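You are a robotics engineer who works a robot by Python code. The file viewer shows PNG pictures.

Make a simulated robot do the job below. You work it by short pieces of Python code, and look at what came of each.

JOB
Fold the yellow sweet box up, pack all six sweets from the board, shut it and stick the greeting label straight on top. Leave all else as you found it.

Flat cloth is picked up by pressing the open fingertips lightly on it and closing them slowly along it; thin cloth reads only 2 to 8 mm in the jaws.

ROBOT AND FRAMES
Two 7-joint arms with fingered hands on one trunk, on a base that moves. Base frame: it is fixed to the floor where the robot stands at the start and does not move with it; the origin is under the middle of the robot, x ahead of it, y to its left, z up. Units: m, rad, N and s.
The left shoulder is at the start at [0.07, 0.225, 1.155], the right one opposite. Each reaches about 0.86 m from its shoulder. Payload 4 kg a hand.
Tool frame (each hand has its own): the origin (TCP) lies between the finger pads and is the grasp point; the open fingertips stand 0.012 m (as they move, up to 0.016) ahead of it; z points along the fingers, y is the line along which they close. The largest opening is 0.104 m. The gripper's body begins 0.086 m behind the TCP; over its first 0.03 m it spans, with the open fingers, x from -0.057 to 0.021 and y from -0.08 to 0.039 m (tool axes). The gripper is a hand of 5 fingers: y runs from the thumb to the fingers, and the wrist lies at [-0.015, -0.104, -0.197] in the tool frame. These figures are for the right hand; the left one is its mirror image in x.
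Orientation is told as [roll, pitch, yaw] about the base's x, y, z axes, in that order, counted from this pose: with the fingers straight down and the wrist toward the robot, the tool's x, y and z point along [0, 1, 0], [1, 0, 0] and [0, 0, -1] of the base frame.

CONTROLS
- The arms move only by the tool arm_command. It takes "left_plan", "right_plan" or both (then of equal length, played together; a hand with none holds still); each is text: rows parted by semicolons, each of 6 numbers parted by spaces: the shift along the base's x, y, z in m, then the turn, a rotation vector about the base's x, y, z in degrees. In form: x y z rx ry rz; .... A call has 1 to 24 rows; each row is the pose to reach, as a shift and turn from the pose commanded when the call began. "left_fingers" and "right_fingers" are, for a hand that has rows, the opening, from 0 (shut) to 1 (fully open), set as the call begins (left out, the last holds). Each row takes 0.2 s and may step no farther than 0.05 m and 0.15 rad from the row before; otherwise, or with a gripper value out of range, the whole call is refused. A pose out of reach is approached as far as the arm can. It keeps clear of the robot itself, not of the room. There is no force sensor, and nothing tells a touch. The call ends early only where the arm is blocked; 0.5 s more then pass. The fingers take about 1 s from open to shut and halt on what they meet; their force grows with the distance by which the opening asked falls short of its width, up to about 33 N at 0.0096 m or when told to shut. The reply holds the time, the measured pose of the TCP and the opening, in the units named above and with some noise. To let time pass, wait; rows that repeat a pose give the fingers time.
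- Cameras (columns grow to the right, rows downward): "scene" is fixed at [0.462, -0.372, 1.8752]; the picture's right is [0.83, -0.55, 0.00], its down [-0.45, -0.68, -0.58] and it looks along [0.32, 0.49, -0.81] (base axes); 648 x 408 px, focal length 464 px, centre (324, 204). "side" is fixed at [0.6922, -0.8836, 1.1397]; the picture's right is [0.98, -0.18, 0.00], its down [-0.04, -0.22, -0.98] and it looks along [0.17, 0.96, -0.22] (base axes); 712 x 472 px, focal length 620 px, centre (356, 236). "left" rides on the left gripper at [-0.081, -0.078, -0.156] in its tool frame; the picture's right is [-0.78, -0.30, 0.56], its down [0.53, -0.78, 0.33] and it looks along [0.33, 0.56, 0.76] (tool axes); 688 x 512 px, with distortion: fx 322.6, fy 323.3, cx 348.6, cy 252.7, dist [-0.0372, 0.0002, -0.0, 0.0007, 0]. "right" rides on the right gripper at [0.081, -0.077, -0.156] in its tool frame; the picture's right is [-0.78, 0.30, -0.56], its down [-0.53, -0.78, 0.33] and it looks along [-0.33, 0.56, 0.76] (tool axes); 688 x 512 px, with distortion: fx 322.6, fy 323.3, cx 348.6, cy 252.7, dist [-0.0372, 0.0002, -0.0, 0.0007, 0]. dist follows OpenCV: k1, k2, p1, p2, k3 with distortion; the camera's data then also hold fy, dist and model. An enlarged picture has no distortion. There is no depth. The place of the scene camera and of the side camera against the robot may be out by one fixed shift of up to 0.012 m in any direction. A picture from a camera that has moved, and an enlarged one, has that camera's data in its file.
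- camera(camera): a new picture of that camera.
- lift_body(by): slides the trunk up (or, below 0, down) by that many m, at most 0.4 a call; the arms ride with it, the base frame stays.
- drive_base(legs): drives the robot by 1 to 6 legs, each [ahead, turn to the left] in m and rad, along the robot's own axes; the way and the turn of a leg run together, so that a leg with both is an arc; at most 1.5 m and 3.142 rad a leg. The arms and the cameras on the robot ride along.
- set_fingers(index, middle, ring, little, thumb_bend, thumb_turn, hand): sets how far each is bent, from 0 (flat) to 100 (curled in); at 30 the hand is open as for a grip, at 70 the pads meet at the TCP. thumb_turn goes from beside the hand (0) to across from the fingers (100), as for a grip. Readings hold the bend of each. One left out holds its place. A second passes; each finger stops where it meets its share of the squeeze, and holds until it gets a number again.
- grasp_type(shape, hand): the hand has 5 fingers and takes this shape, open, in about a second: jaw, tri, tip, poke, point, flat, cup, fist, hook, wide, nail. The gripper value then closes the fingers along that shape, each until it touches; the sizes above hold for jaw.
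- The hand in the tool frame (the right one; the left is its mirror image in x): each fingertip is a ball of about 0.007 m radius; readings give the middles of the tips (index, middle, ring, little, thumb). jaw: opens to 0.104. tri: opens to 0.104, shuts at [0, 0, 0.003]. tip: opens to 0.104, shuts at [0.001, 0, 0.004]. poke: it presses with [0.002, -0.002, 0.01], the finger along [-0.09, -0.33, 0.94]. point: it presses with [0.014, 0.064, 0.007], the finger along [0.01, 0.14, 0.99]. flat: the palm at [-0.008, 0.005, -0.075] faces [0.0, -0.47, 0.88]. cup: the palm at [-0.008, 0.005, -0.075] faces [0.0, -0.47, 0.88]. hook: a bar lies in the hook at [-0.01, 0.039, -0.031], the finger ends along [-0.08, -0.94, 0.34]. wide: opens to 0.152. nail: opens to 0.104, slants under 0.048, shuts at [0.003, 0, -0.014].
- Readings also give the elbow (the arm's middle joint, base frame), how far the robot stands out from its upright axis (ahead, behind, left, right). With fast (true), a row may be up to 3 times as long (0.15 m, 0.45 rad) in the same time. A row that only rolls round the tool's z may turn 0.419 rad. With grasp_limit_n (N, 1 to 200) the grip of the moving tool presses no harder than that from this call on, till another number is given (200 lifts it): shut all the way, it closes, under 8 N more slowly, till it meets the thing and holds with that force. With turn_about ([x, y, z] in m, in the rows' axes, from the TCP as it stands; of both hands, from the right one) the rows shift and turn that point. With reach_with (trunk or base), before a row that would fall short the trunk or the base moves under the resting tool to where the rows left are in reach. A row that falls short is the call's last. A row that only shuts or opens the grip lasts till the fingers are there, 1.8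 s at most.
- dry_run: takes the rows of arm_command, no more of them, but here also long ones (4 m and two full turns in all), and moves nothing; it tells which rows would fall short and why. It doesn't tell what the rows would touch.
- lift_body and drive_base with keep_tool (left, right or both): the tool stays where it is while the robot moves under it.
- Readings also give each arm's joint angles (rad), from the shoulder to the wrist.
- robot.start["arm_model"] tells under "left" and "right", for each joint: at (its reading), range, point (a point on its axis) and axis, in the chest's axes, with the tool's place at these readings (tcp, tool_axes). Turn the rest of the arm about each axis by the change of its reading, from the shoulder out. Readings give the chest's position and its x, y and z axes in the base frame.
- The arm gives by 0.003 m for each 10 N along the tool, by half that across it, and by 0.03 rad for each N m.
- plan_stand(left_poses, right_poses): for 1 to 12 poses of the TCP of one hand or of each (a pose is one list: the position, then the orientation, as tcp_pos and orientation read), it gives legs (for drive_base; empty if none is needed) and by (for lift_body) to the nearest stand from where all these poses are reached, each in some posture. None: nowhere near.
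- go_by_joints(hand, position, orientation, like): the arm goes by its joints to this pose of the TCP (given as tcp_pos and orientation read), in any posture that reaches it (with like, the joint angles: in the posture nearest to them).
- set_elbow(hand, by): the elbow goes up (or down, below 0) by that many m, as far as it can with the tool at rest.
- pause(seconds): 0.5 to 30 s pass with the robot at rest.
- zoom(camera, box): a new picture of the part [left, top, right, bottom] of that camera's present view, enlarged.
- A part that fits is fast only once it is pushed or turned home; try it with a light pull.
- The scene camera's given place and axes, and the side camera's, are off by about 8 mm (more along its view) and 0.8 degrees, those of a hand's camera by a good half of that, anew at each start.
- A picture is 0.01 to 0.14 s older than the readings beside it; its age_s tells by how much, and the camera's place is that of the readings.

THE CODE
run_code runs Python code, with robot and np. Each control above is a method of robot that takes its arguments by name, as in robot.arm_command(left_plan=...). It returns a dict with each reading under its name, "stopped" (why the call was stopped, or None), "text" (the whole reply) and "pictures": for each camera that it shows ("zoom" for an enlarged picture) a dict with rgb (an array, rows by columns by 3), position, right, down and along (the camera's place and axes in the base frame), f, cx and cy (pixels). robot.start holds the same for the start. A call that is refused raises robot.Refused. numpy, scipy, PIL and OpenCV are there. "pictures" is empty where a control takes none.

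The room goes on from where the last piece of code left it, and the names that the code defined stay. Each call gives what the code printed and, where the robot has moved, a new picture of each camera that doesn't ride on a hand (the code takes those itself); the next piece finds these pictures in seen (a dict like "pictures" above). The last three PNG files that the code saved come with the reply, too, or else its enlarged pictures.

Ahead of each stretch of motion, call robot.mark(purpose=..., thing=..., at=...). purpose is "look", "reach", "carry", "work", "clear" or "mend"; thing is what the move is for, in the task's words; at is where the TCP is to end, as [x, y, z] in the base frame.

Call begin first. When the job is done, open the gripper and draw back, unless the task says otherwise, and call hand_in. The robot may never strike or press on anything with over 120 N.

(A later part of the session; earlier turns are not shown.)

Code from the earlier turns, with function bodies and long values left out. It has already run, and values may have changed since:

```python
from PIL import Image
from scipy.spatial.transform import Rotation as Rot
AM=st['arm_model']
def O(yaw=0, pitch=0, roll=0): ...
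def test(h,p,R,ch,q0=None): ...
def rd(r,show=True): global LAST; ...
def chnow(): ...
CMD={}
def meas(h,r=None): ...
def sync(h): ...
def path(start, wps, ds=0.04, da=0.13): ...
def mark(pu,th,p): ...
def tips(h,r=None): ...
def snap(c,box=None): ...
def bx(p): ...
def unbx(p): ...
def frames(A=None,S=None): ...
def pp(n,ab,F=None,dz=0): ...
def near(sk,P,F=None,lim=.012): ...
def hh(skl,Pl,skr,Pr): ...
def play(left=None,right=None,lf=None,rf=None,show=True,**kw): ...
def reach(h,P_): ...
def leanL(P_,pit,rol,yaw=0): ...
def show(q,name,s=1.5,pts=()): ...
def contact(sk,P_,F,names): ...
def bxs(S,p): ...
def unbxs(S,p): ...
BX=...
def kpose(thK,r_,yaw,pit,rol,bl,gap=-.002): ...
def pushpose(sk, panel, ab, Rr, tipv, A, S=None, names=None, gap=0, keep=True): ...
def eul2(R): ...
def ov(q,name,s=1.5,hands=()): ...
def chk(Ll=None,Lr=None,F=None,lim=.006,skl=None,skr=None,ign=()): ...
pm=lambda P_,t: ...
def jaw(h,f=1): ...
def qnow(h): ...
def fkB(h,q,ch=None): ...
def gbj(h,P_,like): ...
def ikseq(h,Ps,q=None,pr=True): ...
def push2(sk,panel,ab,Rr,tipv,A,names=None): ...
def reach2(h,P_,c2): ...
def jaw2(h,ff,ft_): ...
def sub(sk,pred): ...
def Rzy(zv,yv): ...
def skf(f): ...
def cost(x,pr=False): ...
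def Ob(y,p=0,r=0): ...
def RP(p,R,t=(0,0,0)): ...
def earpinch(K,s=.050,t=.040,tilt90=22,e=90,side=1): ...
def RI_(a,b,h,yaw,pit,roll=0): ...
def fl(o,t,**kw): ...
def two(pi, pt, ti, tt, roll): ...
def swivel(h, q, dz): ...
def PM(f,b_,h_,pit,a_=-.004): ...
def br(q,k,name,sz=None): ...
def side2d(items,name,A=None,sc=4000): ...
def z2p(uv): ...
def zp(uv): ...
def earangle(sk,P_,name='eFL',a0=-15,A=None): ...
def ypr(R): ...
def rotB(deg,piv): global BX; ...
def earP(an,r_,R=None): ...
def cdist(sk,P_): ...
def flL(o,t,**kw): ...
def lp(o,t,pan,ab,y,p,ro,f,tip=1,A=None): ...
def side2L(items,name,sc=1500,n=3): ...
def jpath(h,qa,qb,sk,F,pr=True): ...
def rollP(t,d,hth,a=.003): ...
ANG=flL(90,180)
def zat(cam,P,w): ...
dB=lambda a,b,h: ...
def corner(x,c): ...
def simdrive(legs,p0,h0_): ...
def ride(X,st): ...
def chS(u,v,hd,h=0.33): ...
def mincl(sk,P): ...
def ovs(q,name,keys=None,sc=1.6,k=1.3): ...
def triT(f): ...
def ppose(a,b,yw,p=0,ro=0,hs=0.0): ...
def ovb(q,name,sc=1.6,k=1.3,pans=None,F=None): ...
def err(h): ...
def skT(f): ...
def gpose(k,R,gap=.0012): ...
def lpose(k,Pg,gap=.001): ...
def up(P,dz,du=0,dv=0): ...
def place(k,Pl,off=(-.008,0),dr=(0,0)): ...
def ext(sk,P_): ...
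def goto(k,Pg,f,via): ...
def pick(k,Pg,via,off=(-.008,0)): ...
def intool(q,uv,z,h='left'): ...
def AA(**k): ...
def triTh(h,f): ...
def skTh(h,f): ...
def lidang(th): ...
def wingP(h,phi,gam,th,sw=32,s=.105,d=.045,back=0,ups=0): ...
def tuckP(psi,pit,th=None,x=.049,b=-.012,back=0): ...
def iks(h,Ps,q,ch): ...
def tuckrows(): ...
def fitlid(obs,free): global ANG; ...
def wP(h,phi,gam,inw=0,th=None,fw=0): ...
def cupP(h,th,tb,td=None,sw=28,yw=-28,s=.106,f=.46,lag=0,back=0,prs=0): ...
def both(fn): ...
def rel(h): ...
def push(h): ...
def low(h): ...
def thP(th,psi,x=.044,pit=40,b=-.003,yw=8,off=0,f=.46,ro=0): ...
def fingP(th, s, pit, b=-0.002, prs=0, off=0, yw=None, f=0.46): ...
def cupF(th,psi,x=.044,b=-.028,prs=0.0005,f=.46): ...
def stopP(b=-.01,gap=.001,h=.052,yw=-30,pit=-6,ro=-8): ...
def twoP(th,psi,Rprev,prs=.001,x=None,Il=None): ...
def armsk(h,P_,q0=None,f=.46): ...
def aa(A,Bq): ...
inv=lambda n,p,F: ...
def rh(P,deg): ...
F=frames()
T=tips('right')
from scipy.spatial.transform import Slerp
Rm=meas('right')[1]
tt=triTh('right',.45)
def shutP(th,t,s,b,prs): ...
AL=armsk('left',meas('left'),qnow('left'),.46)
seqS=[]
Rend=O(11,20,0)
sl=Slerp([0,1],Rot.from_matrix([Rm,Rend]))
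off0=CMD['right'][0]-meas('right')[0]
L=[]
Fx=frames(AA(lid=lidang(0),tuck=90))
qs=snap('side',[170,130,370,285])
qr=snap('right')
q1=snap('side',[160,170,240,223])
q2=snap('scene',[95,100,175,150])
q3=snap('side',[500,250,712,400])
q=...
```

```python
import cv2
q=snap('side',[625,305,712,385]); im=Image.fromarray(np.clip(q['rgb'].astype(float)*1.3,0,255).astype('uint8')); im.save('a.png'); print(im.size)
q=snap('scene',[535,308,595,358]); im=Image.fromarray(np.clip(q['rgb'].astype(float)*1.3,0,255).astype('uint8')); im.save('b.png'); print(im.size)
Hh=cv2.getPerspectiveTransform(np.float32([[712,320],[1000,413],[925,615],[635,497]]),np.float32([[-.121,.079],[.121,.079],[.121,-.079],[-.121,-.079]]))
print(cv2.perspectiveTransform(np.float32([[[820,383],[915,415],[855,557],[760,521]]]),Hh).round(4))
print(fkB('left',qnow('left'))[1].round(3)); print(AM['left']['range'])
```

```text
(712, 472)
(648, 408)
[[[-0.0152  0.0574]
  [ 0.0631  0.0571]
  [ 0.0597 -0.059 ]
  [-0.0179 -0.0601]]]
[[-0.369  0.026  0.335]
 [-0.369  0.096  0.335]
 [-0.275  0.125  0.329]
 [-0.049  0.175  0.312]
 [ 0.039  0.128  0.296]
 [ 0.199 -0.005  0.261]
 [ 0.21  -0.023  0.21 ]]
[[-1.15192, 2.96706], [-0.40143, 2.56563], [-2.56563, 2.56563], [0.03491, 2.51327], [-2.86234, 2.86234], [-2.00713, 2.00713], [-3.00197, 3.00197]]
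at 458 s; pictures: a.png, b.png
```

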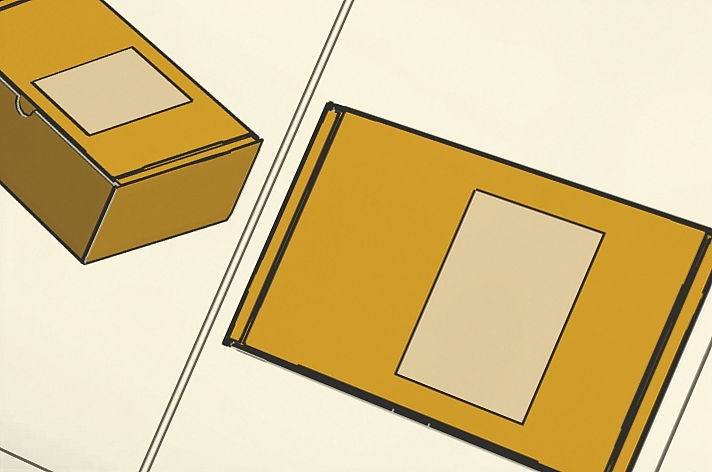

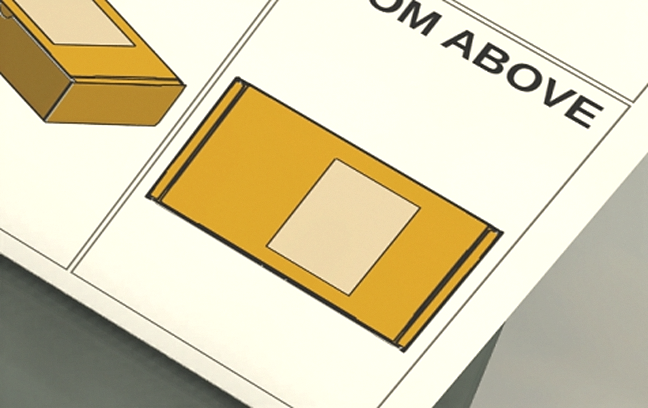

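```python
Hh=cv2.getPerspectiveTransform(np.float32([[237,77],[503,232],[404,352],[146,196]]),np.float32([[-.121,.079],[.121,.079],[.121,-.079],[-.121,-.079]]))
X=cv2.perspectiveTransform(np.float32([[[335,158],[420,208],[350,295],[267,246]]]),Hh)[0]; print(X.round(4),X.mean(0))
def family(h,P,n=60,ch=None):
    rg=np.array(AM[h]['range']); out=[]; rs=np.random.RandomState(0)
    for i in range(n):
        q0=rs.uniform(rg[:,0],rg[:,1]); q,e,el,wr=test(h,P[0],P[1],ch or chnow(),q0)
        if e<.002 and all(np.linalg.norm(q-o[0])>.5 for o in out): out.append((q,el,wr))
    for q,el,wr in sorted(out,key=lambda o:(o[0][5]>0,o[1][2])): print('  ',q.round(2),'el',el.round(2),'wr',wr.round(2))
    return out
Pg=(np.array([-.013,.356,.072]),O(5,72,0)); _=family('left',Pg,50)
print(); Pp=(bx([-.044,-.022,.104]),Ob(0,72,0)); _=family('left',Pp,50)
```

```text
[[-0.0181  0.0577]
 [ 0.0592  0.0575]
 [ 0.0594 -0.0571]
 [-0.0172 -0.0579]] [0.0208 0.0001]
   [-0.11 -0.07  1.02  1.85  1.93 -0.91 -1.63] el [-0.4   0.09  0.01] wr [-0.23  0.35  0.03]
   [ 0.16 -0.19  1.3   1.85  1.67 -1.22 -1.55] el [-0.31  0.05  0.01] wr [-0.23  0.35  0.03]
   [ 0.56 -0.22  1.71  1.85  1.37 -1.64 -1.57] el [-0.2   0.04  0.06] wr [-0.23  0.35  0.03]
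   [-0.69  0.6   0.41  1.85 -2.56 -0.56 -2.98] el [-0.53  0.29  0.12] wr [-0.23  0.35  0.03]
   [ 0.9  -0.11  2.06  1.85  1.08 -1.99 -1.7 ] el [-0.12  0.08  0.12] wr [-0.23  0.35  0.03]
   [-0.77  1.49 -0.31  1.85 -1.52 -1.42  2.8 ] el [-0.38  0.42  0.3 ] wr [-0.23  0.35  0.03]
   [ 0.26  1.54 -1.4   1.85 -1.47 -1.5   2.8 ] el [-0.36  0.43  0.31] wr [-0.23  0.35  0.03]
   [-0.2  -0.02  0.93  1.85 -1.1   0.82  1.45] el [-0.42  0.11  0.01] wr [-0.23  0.35  0.03]
   [-0.52  0.32  0.6   1.85 -0.25  0.5   0.83] el [-0.51  0.21  0.06] wr [-0.23  0.35  0.03]
   [-0.62  0.48  0.48  1.85  0.27  0.5   0.4 ] el [-0.52  0.26  0.09] wr [-0.23  0.35  0.03]
   [-0.78  0.78  0.31  1.85  0.93  0.7  -0.1 ] el [-0.52  0.33  0.16] wr [-0.23  0.35  0.03]
   [-0.88  1.04  0.16  1.85  1.26  0.96 -0.28] el [-0.48  0.38  0.22] wr [-0.23  0.35  0.03]
   [-0.91  1.42 -0.12  1.85  1.56  1.35 -0.35] el [-0.4   0.42  0.29] wr [-0.23  0.35  0.03]
   [-0.47  1.52 -0.64  1.85  1.65  1.47 -0.34] el [-0.37  0.42  0.3 ] wr [-0.23  0.35  0.03]
   [ 2.68  1.62  2.49  1.85  1.65  1.47 -0.34] el [-0.37  0.42  0.3 ] wr [-0.23  0.35  0.03]
   [ 0.23  1.54 -1.37  1.85  1.67  1.5  -0.34] el [-0.36  0.43  0.31] wr [-0.23  0.35  0.03]

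   [-0.22 -0.38  0.27  2.08  1.56 -0.82 -1.63] el [-0.42 -0.02  0.03] wr [-0.13  0.1   0.07]
   [ 0.1   0.84 -0.81  2.08 -1.66 -0.64  2.23] el [-0.33  0.33  0.11] wr [-0.13  0.1   0.07]
   [ 0.41  0.96 -1.2   2.08 -1.53 -0.88  2.22] el [-0.28  0.36  0.15] wr [-0.13  0.1   0.07]
   [ 0.81  0.99 -1.67  2.08 -1.42 -1.11  2.25] el [-0.23  0.36  0.2 ] wr [-0.13  0.1   0.07]
   [-0.23  0.37 -0.25  2.08  0.18  0.16  0.12] el [-0.42  0.21  0.03] wr [-0.13  0.1   0.07]
   [-0.18  0.5  -0.36  2.08  0.91  0.23 -0.54] el [-0.4   0.25  0.04] wr [-0.13  0.1   0.07]
   [ 0.06  0.81 -0.76  2.08  1.45  0.6  -0.9 ] el [-0.34  0.33  0.1 ] wr [-0.13  0.1   0.07]
   [ 0.75  1.   -1.61  2.08  1.71  1.08 -0.9 ] el [-0.24  0.36  0.19] wr [-0.13  0.1   0.07]
at 458 s; pictures: none, as the robot has not moved
```

```python
BX['c']=np.array([0.1085,0.0005,0.])
qLp=np.array([0.06,0.81,-0.76,2.08,1.45,0.6,-0.9])
ALp=armsk('left',Pp,qLp,0)
for yw,pit in [(45,5),(60,5),(75,5),(60,15),(75,15)]:
    P=(bx([.04,-.021,.085]),O(yw,pit,0)); A=armsk('right',P,qnow('right'),0)
    print(yw,pit,A[3].round(2),A[4].round(2),round(A[5],4),aa(A,ALp))
# left: joint path from lifted pose to the pre-grasp
def jchk(h,qa,qb,f=.3):
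    C,r_,t=skTh(h,f)
    for s in np.linspace(0,1,11):
        o=fkB(h,qa+(qb-qa)*s); P_=o[0]; X=P_[0]+C@P_[1].T; el=o[1][3]; wr=o[1][5]
        over=X[:,0]>-.17; low=(X[over,2]-r_[over]).min() if over.any() else 9
        print(round(s,1),P_[0].round(3),ypr(P_[1]),'el',el.round(2),'wr',wr.round(2),'low',round(low,3),'vmax',round((X[:,1]+r_).max(),3))
Pl1=(np.array([.17,.02,.22]),O(-35,0,-5)); q1,e,el,wr=test('left',Pl1[0],Pl1[1],chnow(),qnow('left')); print(q1.round(2),e,el)
Pl2=(np.array([-.075,.345,.12]),O(5,68,0)); q2,e,el,wr=test('left',Pl2[0],Pl2[1],chnow(),np.array([-0.78,0.78,0.31,1.85,0.93,0.7,-0.1])); print(q2.round(2),e,el)
jchk('left',q1,q2)
```

```text
45 5 [ 1.43  0.27 -1.58  1.54  1.02 -0.9   0.65] [-0.05 -0.42  0.29] 0.0002 (0.042, 'thenar', 'idx3')
60 5 [ 1.3   0.27 -1.38  1.46  1.21 -0.93  0.13] [-0.05 -0.42  0.25] 0.0002 (0.05, 'thenar', 'idx3')
75 5 [ 1.17  0.2  -1.14  1.33  1.34 -1.09 -0.35] [-0.06 -0.4   0.22] 0.0003 (0.046, 'idx2', 'mid3')
60 15 [ 1.39  0.37 -1.59  1.56  1.19 -0.59  0.28] [-0.06 -0.45  0.28] 0.0003 (0.05, 'thenar', 'idx3')
75 15 [ 1.08  0.27 -1.09  1.4   1.37 -0.94 -0.43] [-0.08 -0.42  0.19] 0.0003 (0.047, 'idx2', 'mid3')
[ 1.76  0.78 -1.6   1.58  1.65 -1.02  0.23] 8.170859084118816e-05 [-0.1252  0.3143  0.3818]
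[-1.11  0.68  0.59  2.12  0.95  0.59 -0.07] 4.0110318990287324e-05 [-0.5856  0.3112  0.209 ]
0.0 [0.17 0.02 0.22] [-35.  -0.  -5.] el [-0.13  0.31  0.38] wr [0.1  0.11 0.42] low 0.208 vmax 0.156
0.1 [ 0.164 -0.037  0.182] [-39.   9. -13.] el [-0.12  0.31  0.31] wr [0.1  0.09 0.35] low 0.168 vmax 0.143
0.2 [ 0.157 -0.071  0.16 ] [-38.  20. -21.] el [-0.13  0.31  0.25] wr [0.08 0.09 0.29] low 0.141 vmax 0.143
0.3 [ 0.154 -0.078  0.146] [-30.  29. -30.] el [-0.16  0.31  0.19] wr [0.06 0.1  0.24] low 0.124 vmax 0.154
0.4 [ 0.153 -0.056  0.133] [-18.  36. -39.] el [-0.21  0.31  0.14] wr [0.03 0.13 0.19] low 0.109 vmax 0.176
0.5 [ 0.148 -0.005  0.115] [ -3.  41. -46.] el [-0.27  0.31  0.1 ] wr [-0.    0.16  0.14] low 0.09 vmax 0.206
0.6 [0.131 0.066 0.093] [ 12.  45. -50.] el [-0.34  0.31  0.08] wr [-0.05  0.19  0.1 ] low 0.051 vmax 0.242
0.7 [0.096 0.148 0.074] [ 23.  49. -49.] el [-0.41  0.31  0.09] wr [-0.11  0.23  0.07] low 0.024 vmax 0.282
0.8 [0.044 0.23  0.069] [ 29.  54. -42.] el [-0.48  0.31  0.11] wr [-0.18  0.27  0.06] low 0.025 vmax 0.321
0.9 [-0.017  0.299  0.084] [ 26.  62. -28.] el [-0.54  0.31  0.15] wr [-0.24  0.31  0.07] low 0.048 vmax 0.368
1.0 [-0.075  0.345  0.12 ] [ 5. 68. -0.] el [-0.59  0.31  0.21] wr [-0.3   0.34  0.1 ] low 0.089 vmax 0.398
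at 458 s; pictures: none, as the robot has not moved
```

```python
def seqq(h,L,q):
    for P in L: q,e,el,wr=test(h,P[0],P[1],chnow(),q)
    return q,e,el
for Pl1 in [(np.array([.09,.14,.24]),O(-30,15,0)),(np.array([.05,.18,.24]),O(-25,20,0)),(np.array([.02,.20,.22]),O(-25,25,0)),(np.array([.05,.18,.22]),O(-15,15,0))]:
    LL=path(CMD['left'],[(np.array([.22,-.06,.10]),O(-46,-12,-5)),(np.array([.18,.0,.18]),O(-40,0,-3)),Pl1])
    q1,e,el=seqq('left',LL,qnow('left')); print(Pl1[0],ypr(Pl1[1]),q1.round(2),round(e,4),el.round(2))
Pl2=(np.array([-.06,.345,.15]),O(5,62,0)); _=family('left',Pl2,40)
```

```text
[0.09 0.14 0.24] [-30.  15.  -0.] [ 1.8   1.35 -1.6   2.05  1.51 -0.83  0.25] 0.0 [-0.28  0.41  0.36]
[0.05 0.18 0.24] [-25.  20.   0.] [ 1.8   1.58 -1.6   2.2   1.46 -0.76  0.27] 0.0 [-0.35  0.43  0.34]
[0.02 0.2  0.22] [-25.  25.   0.] [ 1.74  1.77 -1.65  2.28  1.48 -0.58  0.14] 0.0 [-0.41  0.42  0.33]
[0.05 0.18 0.22] [-15.  15.   0.] [ 1.81  1.52 -1.64  2.25  1.22 -0.9   0.61] 0.0 [-0.33  0.42  0.34]
   [-0.06 -0.09  1.21  2.23  1.49 -1.1  -1.03] el [-0.38  0.08  0.  ] wr [-0.28  0.34  0.15]
   [-0.45  0.11  0.97  2.23  1.7  -0.64 -1.05] el [-0.5   0.15  0.04] wr [-0.28  0.34  0.15]
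   [ 0.81 -0.13  1.84  2.23  1.08 -1.99 -1.28] el [-0.13  0.07  0.1 ] wr [-0.28  0.34  0.15]
   [-0.95  0.53  0.76  2.23 -2.71 -0.17 -2.68] el [-0.59  0.27  0.16] wr [-0.28  0.34  0.15]
   [ 2.12  2.55 -2.38  2.22 -2.37 -0.23 -2.98] el [-0.59  0.29  0.18] wr [-0.28  0.34  0.15]
   [ 1.77  2.27 -2.37  2.23 -1.73 -0.59  2.8 ] el [-0.56  0.36  0.28] wr [-0.28  0.34  0.15]
   [ 0.47  1.93 -1.59  2.23 -1.41 -1.32  2.8 ] el [-0.41  0.41  0.42] wr [-0.28  0.34  0.15]
   [-0.03  1.96 -1.23  2.23 -1.33 -1.51  2.84] el [-0.36  0.41  0.44] wr [-0.28  0.34  0.15]
   [-0.72  0.32  0.83  2.23 -1.06  0.3   1.85] el [-0.56  0.21  0.09] wr [-0.28  0.34  0.15]
   [-0.86  0.45  0.78  2.23 -0.32  0.16  1.17] el [-0.58  0.25  0.14] wr [-0.28  0.34  0.15]
   [-0.94  0.52  0.76  2.23  0.34  0.17  0.55] el [-0.59  0.27  0.16] wr [-0.28  0.34  0.15]
   [ 2.12  2.55 -2.39  2.23  0.83  0.23  0.1 ] el [-0.59  0.29  0.18] wr [-0.28  0.34  0.15]
   [-1.07  0.64  0.75  2.23  1.    0.28 -0.06] el [-0.59  0.3   0.2 ] wr [-0.28  0.34  0.15]
   [ 0.67  1.94 -1.74  2.23  1.7   1.24 -0.35] el [-0.44  0.41  0.41] wr [-0.28  0.34  0.15]
   [ 0.25  1.94 -1.44  2.23  1.76  1.4  -0.33] el [-0.39  0.41  0.43] wr [-0.28  0.34  0.15]
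   [ 2.95  1.15  2.02  2.23  1.84  1.58 -0.28] el [-0.34  0.4   0.45] wr [-0.28  0.34  0.15]
   [ 2.29  0.9   2.35  2.23  2.06  1.99 -0.12] el [-0.21  0.36  0.45] wr [-0.28  0.34  0.15]
at 458 s; pictures: none, as the robot has not moved
```

```python
dz=.10
c0,Rc0=chnow(); chU=(c0+[0,0,dz],Rc0)
def jchk(h,qa,qb,f=.3,dz=0,pr=True,other=None):
    C,r_,t=skTh(h,f); lo=9; ve=0
    for s in np.linspace(0,1,11):
        o=fkB(h,qa+(qb-qa)*s); P_=(o[0][0]+[0,0,dz],o[0][1]); X=P_[0]+C@P_[1].T; el=o[1][3]+[0,0,dz]; wr=o[1][5]+[0,0,dz]
        over=X[:,0]>-.17; low=(X[over,2]-r_[over]).min() if over.any() else 9; lo=min(lo,low); ve=max(ve,el[1])
        E=np.array([el+(wr-el)*s_ for s_ in np.linspace(0,1,12)])
        cl=aa((np.r_[X,E],np.r_[r_,np.linspace(.056,.042,12)],t+['fore']*12),other) if other else ''
        if pr: print(round(s,1),P_[0].round(3),ypr(P_[1]),'el',el.round(2),'wr',wr.round(2),'low',round(low,3),'vmax',round((X[:,1]+r_).max(),3),cl)
    return lo,ve
def seqq(h,L,q,ch=None,pr=False):
    for P in L:
        q,e,el,wr=test(h,P[0],P[1],ch or chnow(),q)
        if pr: print('   ',P[0].round(3),ypr(P[1]),q.round(2),round(e,4),el.round(2))
    return q,e,el
_=family('left',Pg,40,chU); print()
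Pl2=(np.array([-.06,.345,.17]),O(5,66,0)); fam=family('left',Pl2,40,chU); print()
_=family('left',Pp,40,chU)
```

```text
[-0.01 -0.11  1.13  1.5   1.98 -1.14 -1.93] el [-0.36  0.08  0.1 ] wr [-0.23  0.35  0.03]
   [ 0.21 -0.17  1.42  1.5   1.72 -1.38 -1.86] el [-0.3   0.06  0.11] wr [-0.23  0.35  0.03]
   [ 0.54 -0.15  1.85  1.5   1.36 -1.72 -1.87] el [-0.2   0.07  0.15] wr [-0.23  0.35  0.03]
   [-0.54  0.59  0.18  1.5  -2.62 -0.82 -2.98] el [-0.49  0.28  0.19] wr [-0.23  0.35  0.03]
   [ 0.79 -0.04  2.18  1.5   1.04 -1.99 -1.98] el [-0.14  0.1   0.19] wr [-0.23  0.35  0.03]
   [-0.46  1.05 -0.42  1.51 -1.91 -1.21  2.93] el [-0.43  0.38  0.27] wr [-0.23  0.35  0.03]
   [ 0.01  1.24 -1.16  1.5  -1.6  -1.49  2.88] el [-0.36  0.4   0.31] wr [-0.23  0.35  0.03]
   [ 0.45  1.26 -1.73  1.5  -1.45 -1.63  2.88] el [-0.32  0.4   0.33] wr [-0.23  0.35  0.03]
   [-0.04 -0.09  1.09  1.5  -1.11  1.11  1.19] el [-0.37  0.08  0.1 ] wr [-0.23  0.35  0.03]
   [-0.5   0.46  0.32  1.5   0.24  0.77  0.34] el [-0.49  0.25  0.17] wr [-0.23  0.35  0.03]
   [-0.54  0.88 -0.15  1.5   1.01  1.04 -0.12] el [-0.46  0.35  0.24] wr [-0.23  0.35  0.03]
   [-0.43  1.08 -0.48  1.5   1.27  1.24 -0.22] el [-0.42  0.38  0.28] wr [-0.23  0.35  0.03]
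   [ 2.78  2.02  2.55  1.5   1.34  1.29 -0.24] el [-0.41  0.39  0.29] wr [-0.23  0.35  0.03]
   [-0.05  1.24 -1.08  1.5   1.52  1.47 -0.26] el [-0.37  0.4   0.31] wr [-0.23  0.35  0.03]
   [ 0.44  1.26 -1.72  1.5   1.68  1.63 -0.26] el [-0.32  0.4   0.33] wr [-0.23  0.35  0.03]

   [ 0.05 -0.23  1.34  1.99  1.64 -1.25 -1.42] el [-0.35  0.04  0.11] wr [-0.28  0.34  0.15]
   [-0.28 -0.1   1.03  1.99  1.9  -0.88 -1.51] el [-0.45  0.08  0.11] wr [-0.28  0.34  0.15]
   [ 0.46 -0.25  1.72  1.99  1.39 -1.67 -1.45] el [-0.23  0.04  0.14] wr [-0.28  0.34  0.15]
   [-0.52  0.09  0.81  1.99  2.28 -0.59 -1.75] el [-0.52  0.14  0.14] wr [-0.28  0.34  0.15]
   [ 0.77 -0.15  2.01  1.99  1.16 -1.99 -1.55] el [-0.15  0.06  0.19] wr [-0.28  0.34  0.15]
   [-0.84  0.47  0.55  1.99 -2.79 -0.44 -2.77] el [-0.57  0.25  0.23] wr [-0.28  0.34  0.15]
   [ 0.28  1.65 -1.55  1.99 -1.47 -1.53  2.77] el [-0.37  0.43  0.44] wr [-0.28  0.34  0.15]
   [-0.08 -0.19  1.22  1.99 -1.41  1.11  1.7 ] el [-0.39  0.05  0.11] wr [-0.28  0.34  0.15]
   [-0.71  0.3   0.65  1.99 -0.25  0.43  0.89] el [-0.56  0.2   0.19] wr [-0.28  0.34  0.16]
   [-0.82  0.45  0.56  1.99  0.27  0.44  0.44] el [-0.57  0.25  0.22] wr [-0.28  0.34  0.15]
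   [-0.98  0.7   0.44  1.99  0.9   0.61 -0.07] el [-0.56  0.31  0.28] wr [-0.28  0.34  0.15]
   [ 0.35  1.65 -1.62  1.99  1.67  1.53 -0.37] el [-0.37  0.43  0.44] wr [-0.28  0.34  0.15]
   [ 2.44  1.44  2.49  1.99  1.74  1.65 -0.35] el [-0.34  0.42  0.45] wr [-0.28  0.34  0.15]
   [-1.05  1.81 -0.4   1.99  1.82  1.78 -0.33] el [-0.3   0.42  0.45] wr [-0.28  0.34  0.15]

   [-0.2  -0.38  0.37  1.76  1.83 -0.95 -2.02] el [-0.41 -0.02  0.13] wr [-0.13  0.1   0.07]
   [ 0.4   0.83 -1.34  1.76 -1.76 -1.02  2.45] el [-0.27  0.33  0.22] wr [-0.13  0.1   0.07]
   [ 0.7   0.84 -1.74  1.76 -1.59 -1.23  2.43] el [-0.22  0.33  0.25] wr [-0.13  0.1   0.07]
   [-0.21  0.37 -0.35  1.76  0.22  0.47  0.05] el [-0.42  0.21  0.13] wr [-0.13  0.1   0.07]
   [-0.1   0.56 -0.59  1.76  0.75  0.58 -0.36] el [-0.38  0.26  0.15] wr [-0.13  0.1   0.07]
   [ 0.21  0.78 -1.08  1.76  1.23  0.87 -0.64] el [-0.31  0.32  0.2 ] wr [-0.13  0.1   0.07]
   [ 0.54  0.85 -1.53  1.76  1.46  1.12 -0.7 ] el [-0.25  0.33  0.24] wr [-0.13  0.1   0.07]
   [ 0.89  0.8  -2.01  1.76  1.67  1.38 -0.71] el [-0.19  0.32  0.28] wr [-0.13  0.1   0.07]
at 458 s; pictures: none, as the robot has not moved
```

```python
Pl2=(np.array([-.05,.345,.17]),O(5,68,0)); q2,e,el,wr=test('left',Pl2[0],Pl2[1],chU,np.array([-0.9,0.7,0.3,1.99,0.9,0.61,-0.07])); print(q2.round(2),el.round(2))
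def armskc(h,P_,q0,f,ch):
    q,e,el,wr=test(h,P_[0],P_[1],ch,q0); sh=fkB(h,q)[1][1]+(ch[0]-chnow()[0])
    C,r_,t=skTh(h,f); X=P_[0]+C@P_[1].T
    E=np.array([el+(wr-el)*s for s in np.linspace(0,1,12)]); U=np.array([sh+(el-sh)*s for s in np.linspace(0,1,8)])
    return np.r_[X,E,U],np.r_[r_,np.linspace(.056,.042,12),[.06]*8],t+['fore']*12+['upper']*8,q,el,e
PRw=(bx([.04,-.15,.17]),O(55,10,0))
LR=path(up(meas('right'),dz),[PRw]); qr_,e,el=seqq('right',LR,qnow('right'),chU,True)
AR=armskc('right',PRw,qr_,0,chU)
print('direct'); jchk('left',qnow('left'),q2,dz=dz,other=AR)
Pl1=(np.array([.17,.05,.24]),O(-35,0,-3)); LL=path(up(meas('left'),dz),[Pl1]); q1,e,el=seqq('left',LL,qnow('left'),chU,True)
jchk('left',q1,q2,dz=dz,other=AR)
```

```text
[-0.93  0.71  0.41  1.96  0.89  0.64 -0.08] [-0.56  0.32  0.27]
    [ 0.046 -0.009  0.17 ] [17. 19. -0.] [ 1.42  0.11 -1.79  1.91  0.36 -1.46  1.69] 0.0 [-0.04 -0.37  0.38]
    [ 0.053 -0.033  0.17 ] [24. 17. -1.] [ 1.45  0.23 -1.81  1.97  0.39 -1.3   1.6 ] 0.0 [-0.04 -0.41  0.39]
    [ 0.059 -0.057  0.17 ] [30. 16. -1.] [ 1.49  0.34 -1.83  2.    0.42 -1.13  1.5 ] 0.0 [-0.05 -0.45  0.4 ]
    [ 0.066 -0.081  0.17 ] [36. 14. -1.] [ 1.53  0.45 -1.86  2.01  0.49 -0.95  1.38] 0.0 [-0.06 -0.48  0.42]
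    [ 0.072 -0.105  0.17 ] [43. 13. -1.] [ 1.59  0.53 -1.91  2.    0.59 -0.76  1.23] 0.0 [-0.07 -0.5   0.43]
    [ 0.079 -0.129  0.17 ] [49. 11. -0.] [ 1.69  0.59 -2.01  1.96  0.73 -0.56  1.06] 0.0001 [-0.08 -0.52  0.46]
    [ 0.085 -0.153  0.17 ] [55. 10.  0.] [ 1.85  0.58 -2.21  1.91  0.94 -0.31  0.87] 0.0001 [-0.09 -0.52  0.5 ]
direct
0.0 [ 0.209 -0.065  0.146] [-49. -15.  -5.] el [-0.05  0.18  0.41] wr [ 0.2  -0.    0.36] low 0.128 vmax 0.045 (0.066, 'cam', 'palm')
0.1 [ 0.18  -0.118  0.092] [-49.  -4. -15.] el [-0.07  0.19  0.34] wr [ 0.17 -0.01  0.29] low 0.077 vmax 0.042 (0.018, 'cam', 'palm')
0.2 [ 0.161 -0.148  0.062] [-44.   7. -23.] el [-0.1   0.2   0.28] wr [0.13 0.   0.22] low 0.049 vmax 0.053 (0.014, 'cam', 'palm')
0.3 [ 0.153 -0.147  0.046] [-33.  15. -31.] el [-0.15  0.22  0.22] wr [0.1  0.03 0.17] low 0.029 vmax 0.076 (0.044, 'cam', 'idx1')
0.4 [ 0.152 -0.112  0.033] [-19.  22. -37.] el [-0.2   0.23  0.18] wr [0.05 0.06 0.13] low 0.014 vmax 0.111 (0.089, 'cam', 'idx2')
0.5 [ 0.147 -0.045  0.021] [ -4.  26. -41.] el [-0.27  0.24  0.16] wr [0.   0.11 0.1 ] low 0.0 vmax 0.156 (0.145, 'cam', 'idx2')
0.6 [0.129 0.045 0.013] [ 10.  31. -41.] el [-0.34  0.26  0.15] wr [-0.05  0.16  0.08] low -0.009 vmax 0.207 (0.211, 'cam', 'idx3')
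0.7 [0.094 0.145 0.02 ] [ 20.  38. -38.] el [-0.4   0.27  0.16] wr [-0.11  0.21  0.07] low -0.005 vmax 0.261 (0.281, 'cam', 'idx3')
0.8 [0.046 0.237 0.048] [ 26.  47. -32.] el [-0.47  0.29  0.18] wr [-0.17  0.26  0.08] low 0.021 vmax 0.316 (0.35, 'cam', 'idx2')
0.9 [-0.006  0.308  0.1  ] [ 23.  58. -21.] el [-0.52  0.3   0.22] wr [-0.23  0.31  0.11] low 0.071 vmax 0.372 (0.41, 'cam', 'idx2')
1.0 [-0.05   0.345  0.17 ] [ 5. 68. -0.] el [-0.56  0.32  0.27] wr [-0.27  0.34  0.15] low 0.139 vmax 0.398 (0.451, 'cam', 'cam')
    [ 0.2   -0.035  0.17 ] [-45. -11.  -4.] [ 1.55  0.45 -1.71  1.2   1.71 -0.98 -0.05] 0.0 [-0.06  0.22  0.43]
    [ 0.19  -0.007  0.193] [-42.  -7.  -4.] [ 1.59  0.59 -1.71  1.37  1.65 -0.93  0.05] 0.0 [-0.09  0.27  0.44]
    [0.18  0.022 0.217] [-38.  -4.  -3.] [ 1.63  0.73 -1.71  1.51  1.6  -0.89  0.14] 0.0 [-0.11  0.3   0.45]
    [0.17 0.05 0.24] [-35.  -0.  -3.] [ 1.66  0.85 -1.7   1.63  1.56 -0.87  0.2 ] 0.0 [-0.14  0.33  0.45]
0.0 [0.17 0.05 0.24] [-35.  -0.  -3.] el [-0.14  0.33  0.45] wr [0.1  0.13 0.44] low 0.229 vmax 0.18 (0.166, 'idx3', 'mid1')
0.1 [ 0.166 -0.005  0.213] [-38.   9. -10.] el [-0.14  0.33  0.4 ] wr [0.09 0.12 0.39] low 0.199 vmax 0.165 (0.111, 'idx3', 'mid1')
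0.2 [ 0.161 -0.042  0.199] [-37.  19. -16.] el [-0.15  0.33  0.34] wr [0.07 0.11 0.34] low 0.18 vmax 0.16 (0.079, 'idx3', 'mid1')
0.3 [ 0.158 -0.054  0.191] [-31.  29. -23.] el [-0.18  0.32  0.29] wr [0.05 0.12 0.29] low 0.169 vmax 0.165 (0.07, 'idx3', 'mid1')
0.4 [ 0.156 -0.04   0.184] [-22.  37. -30.] el [-0.22  0.32  0.25] wr [0.03 0.13 0.25] low 0.16 vmax 0.181 (0.083, 'idx3', 'mid1')
0.5 [ 0.152 -0.001  0.174] [ -9.  43. -37.] el [-0.27  0.32  0.21] wr [-0.    0.15  0.21] low 0.148 vmax 0.204 (0.119, 'idx3', 'mid1')
0.6 [0.139 0.06  0.159] [  4.  47. -41.] el [-0.33  0.32  0.19] wr [-0.04  0.19  0.18] low 0.128 vmax 0.236 (0.177, 'idx3', 'mid1')
0.7 [0.111 0.134 0.145] [ 16.  51. -41.] el [-0.39  0.32  0.19] wr [-0.09  0.22  0.15] low 0.101 vmax 0.272 (0.25, 'idx3', 'mid1')
0.8 [0.067 0.212 0.138] [ 22.  56. -36.] el [-0.45  0.32  0.2 ] wr [-0.15  0.26  0.13] low 0.084 vmax 0.312 (0.329, 'idx3', 'idx1')
0.9 [0.011 0.286 0.145] [ 21.  63. -24.] el [-0.51  0.32  0.23] wr [-0.21  0.3   0.13] low 0.104 vmax 0.355 (0.397, 'cam', 'idx1')
1.0 [-0.05   0.345  0.17 ] [ 5. 68. -0.] el [-0.56  0.32  0.27] wr [-0.27  0.34  0.15] low 0.139 vmax 0.398 (0.451, 'cam', 'cam')
at 458 s; pictures: none, as the robot has not moved
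```

```python
for P1 in [(np.array([.14,.10,.27]),O(-32,5,0)),(np.array([.12,.14,.27]),O(-28,10,0)),(np.array([.12,.14,.27]),O(-28,22,0)),(np.array([.10,.17,.27]),O(-25,25,0))]:
    LL=path(up(meas('left'),dz),[P1]); q1,e,el=seqq('left',LL,qnow('left'),chU)
    for P2 in [(np.array([-.04,.345,.17]),O(5,68,0)),(np.array([-.03,.335,.20]),O(5,68,0)),(np.array([-.01,.32,.20]),O(3,70,0))]:
        q2,e2,el2,wr=test('left',P2[0],P2[1],chU,np.array([-0.8,0.85,0.2,1.99,1.1,0.75,-0.1]))
        print(P1[0],P2[0],q1.round(2),q2.round(2),np.round(jchk('left',q1,q2,dz=dz,pr=False),3))
for yw,pit in [(35,5),(45,0),(45,5),(55,0),(60,-5)]:
    PRw=(bx([.04,-.14,.17]),O(yw,pit,0)); LR=path(up(meas('right'),dz),[PRw]); qr_,e,el=seqq('right',LR,qnow('right'),chU)
    P=(bx([.04,-.021,.085]),O(yw,pit,0)); q3_,e,el3=seqq('right',path(PRw,[P]),qr_,chU)
    print(yw,pit,qr_.round(2),el.round(2),q3_.round(2),aa(armskc('right',P,q3_,0,chU),armskc('left',Pp,qLp,0,chU)))
```

```text
[0.14 0.1  0.27] [-0.04   0.345  0.17 ] [ 1.72  1.06 -1.69  1.83  1.46 -0.85  0.27] [-0.95  0.82  0.35  1.95  1.06  0.72 -0.2 ] [0.102 0.375]
[0.14 0.1  0.27] [-0.03   0.335  0.2  ] [ 1.72  1.06 -1.69  1.83  1.46 -0.85  0.27] [-0.95  0.79  0.42  2.05  1.12  0.61 -0.26] [0.128 0.375]
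[0.14 0.1  0.27] [-0.01  0.32  0.2 ] [ 1.72  1.06 -1.69  1.83  1.46 -0.85  0.27] [-0.85  0.83  0.34  2.02  1.11  0.63 -0.27] [0.13  0.375]
[0.12 0.14 0.27] [-0.04   0.345  0.17 ] [ 1.7   1.24 -1.68  1.94  1.39 -0.76  0.31] [-0.95  0.82  0.35  1.95  1.06  0.72 -0.2 ] [0.111 0.402]
[0.12 0.14 0.27] [-0.03   0.335  0.2  ] [ 1.7   1.24 -1.68  1.94  1.39 -0.76  0.31] [-0.95  0.79  0.42  2.05  1.12  0.61 -0.26] [0.138 0.402]
[0.12 0.14 0.27] [-0.01  0.32  0.2 ] [ 1.7   1.24 -1.68  1.94  1.39 -0.76  0.31] [-0.85  0.83  0.34  2.02  1.11  0.63 -0.27] [0.136 0.402]
[0.12 0.14 0.27] [-0.04   0.345  0.17 ] [ 1.59  1.34 -1.66  2.03  1.2  -0.51  0.41] [-0.95  0.82  0.35  1.95  1.06  0.72 -0.2 ] [0.115 0.413]
[0.12 0.14 0.27] [-0.03   0.335  0.2  ] [ 1.59  1.34 -1.66  2.03  1.2  -0.51  0.41] [-0.95  0.79  0.42  2.05  1.12  0.61 -0.26] [0.141 0.413]
[0.12 0.14 0.27] [-0.01  0.32  0.2 ] [ 1.59  1.34 -1.66  2.03  1.2  -0.51  0.41] [-0.85  0.83  0.34  2.02  1.11  0.63 -0.27] [0.138 0.413]
[0.1  0.17 0.27] [-0.04   0.345  0.17 ] [ 1.57  1.47 -1.67  2.09  1.13 -0.44  0.45] [-0.95  0.82  0.35  1.95  1.06  0.72 -0.2 ] [0.12  0.422]
[0.1  0.17 0.27] [-0.03   0.335  0.2  ] [ 1.57  1.47 -1.67  2.09  1.13 -0.44  0.45] [-0.95  0.79  0.42  2.05  1.12  0.61 -0.26] [0.146 0.422]
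[0.1  0.17 0.27] [-0.01  0.32  0.2 ] [ 1.57  1.47 -1.67  2.09  1.13 -0.44  0.45] [-0.85  0.83  0.34  2.02  1.11  0.63 -0.27] [0.141 0.422]
35 5 [ 1.58  0.58 -1.83  1.94  0.83 -0.87  1.08] [-0.08 -0.52  0.43] [ 1.39  0.19 -1.84  1.46  0.75 -0.78  1.09] (0.038, 'thenar', 'idx3')
45 0 [ 1.61  0.56 -1.83  1.85  1.12 -0.8   0.72] [-0.08 -0.51  0.44] [ 1.43  0.17 -1.85  1.36  1.07 -0.7   0.69] (0.044, 'thenar', 'idx3')
45 5 [ 1.64  0.59 -1.91  1.9   0.98 -0.69  0.85] [-0.08 -0.52  0.45] [ 1.44  0.2  -1.91  1.43  0.91 -0.61  0.86] (0.042, 'thenar', 'idx3')
55 0 [ 1.64  0.56 -1.87  1.8   1.32 -0.69  0.42] [-0.08 -0.51  0.45] [ 1.45  0.17 -1.88  1.32  1.3  -0.6   0.36] (0.048, 'thenar', 'idx3')
60 -5 [ 1.6   0.52 -1.8   1.72  1.46 -0.81  0.2 ] [-0.07 -0.5   0.44] [ 1.42  0.13 -1.81  1.21  1.46 -0.72  0.1 ] (0.05, 'thenar', 'idx3')
at 458 s; pictures: none, as the robot has not moved
```

```python
mark('clear','shut sweet box',meas('right')[0]+[0,0,.1])
r=robot.lift_body(by=0.10); rd(r); sync('left'); sync('right')
qs=snap('side',[190,180,320,270]); Image.fromarray(np.clip(qs['rgb'].astype(float)*1.5,0,255).astype('uint8')).resize((1068,708),Image.LANCZOS).save('a.png')
qr=snap('right'); ovb(qr,'b.png',sc=1.5,pans=['F','lid'])
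ql=snap('left'); ovb(ql,'c.png',sc=1.5,pans=['K','lid'])
```

```text
t 460.1 stopped: None chest [-0.436 -0.127  0.435]
  left [ 0.2097 -0.0628  0.1452] ypr [-48.6 -14.8  -5.2] w 0.049 q [ 1.51  0.3  -1.72  0.99  1.76 -1.03 -0.17] el [-0.05  0.18  0.41]
  right [0.0395 0.0154 0.1678] ypr [10.9 19.9  0.2] w 0.0477 q [ 1.39 -0.01 -1.79  1.83  0.35 -1.59  1.77] el [-0.04 -0.33  0.37]
at 460 s; pictures: scene, side, a.png, b.png, c.png
```

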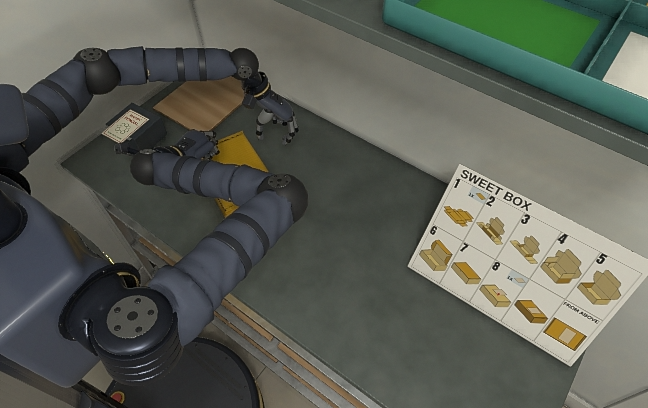

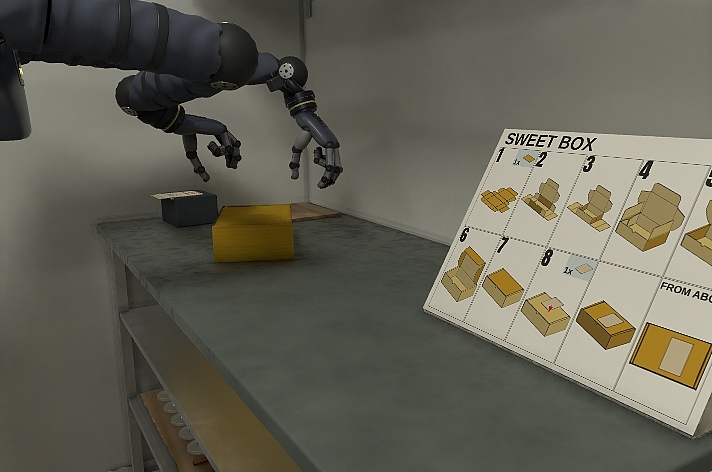

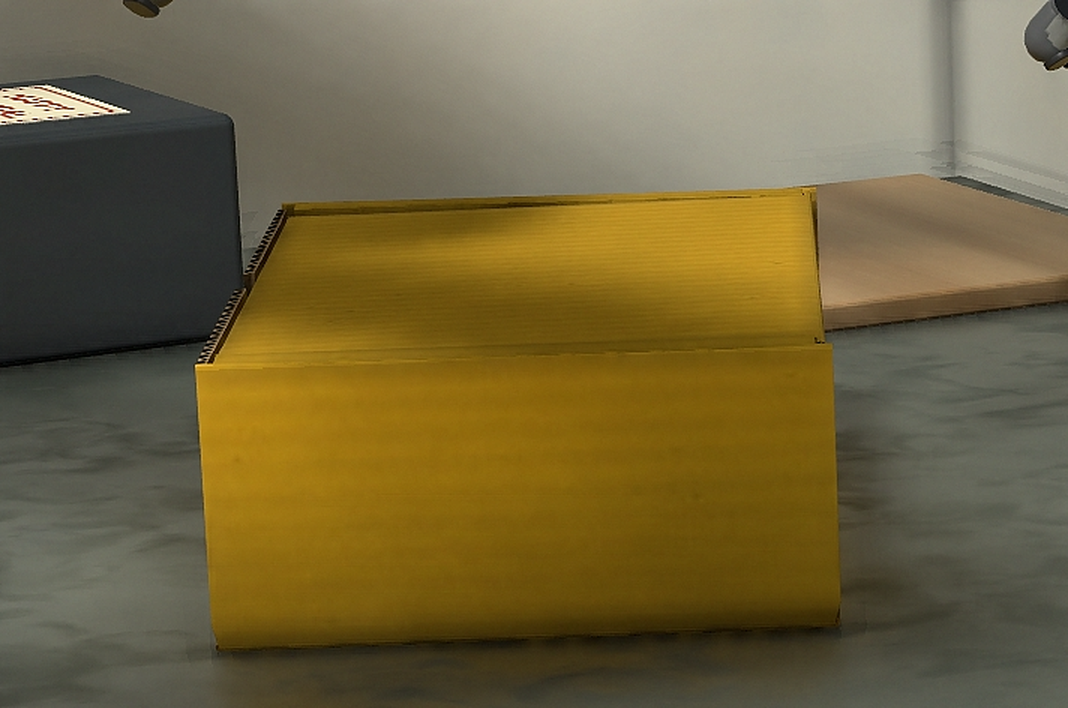

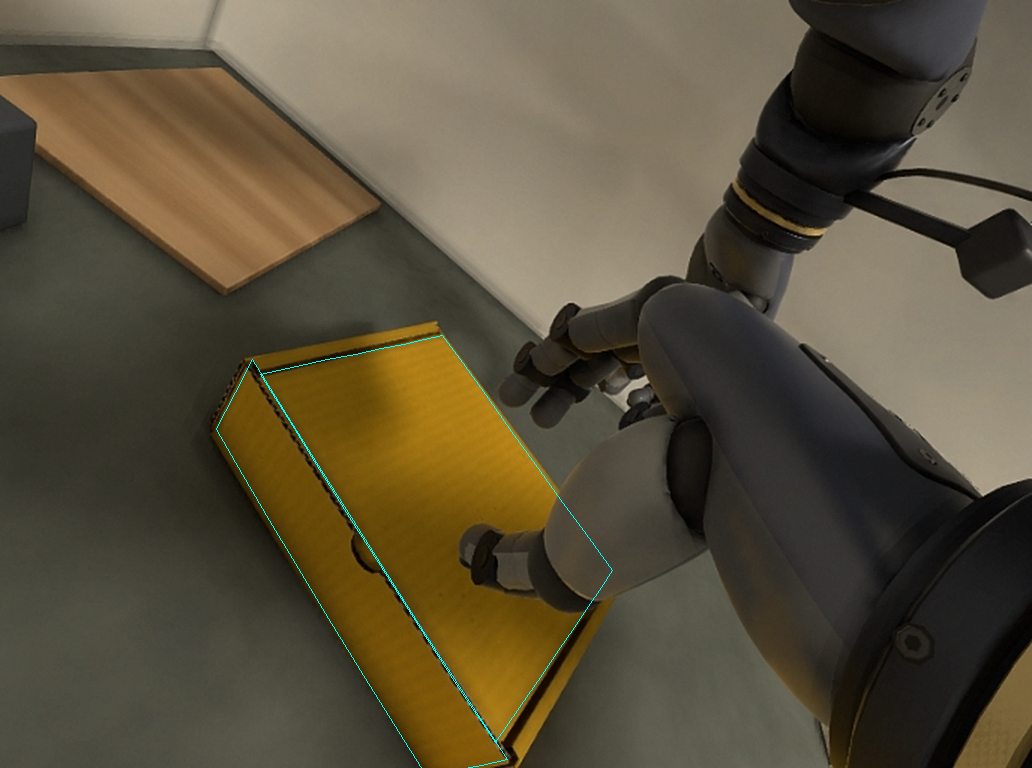

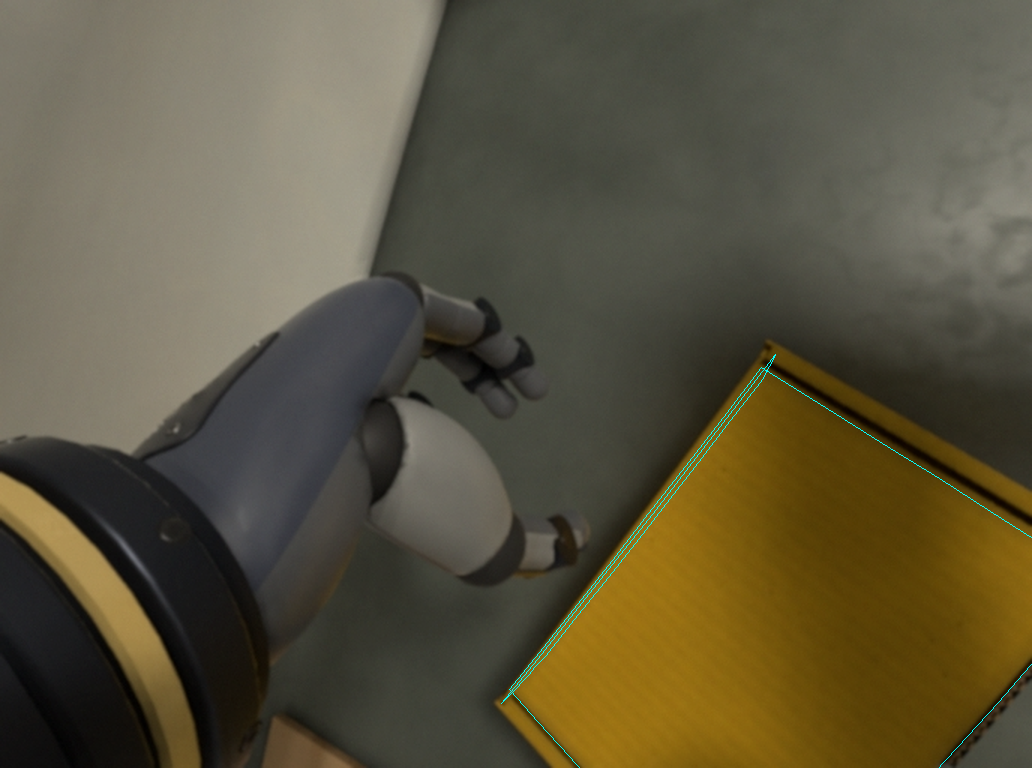

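```python
qA=snap('scene',[92,98,172,148]); qB=snap('side',[143,172,223,225])
Image.fromarray(np.clip(qA['rgb'].astype(float)*1.3,0,255).astype('uint8')).resize((1296,816),Image.LANCZOS).save('a.png')
Image.fromarray(np.clip(qB['rgb'].astype(float)*1.5,0,255).astype('uint8')).resize((1424,944),Image.LANCZOS).save('b.png')
qr0=qr; ql0=ql; qs0=qs
```

```text
at 460 s; pictures: a.png, b.png
```

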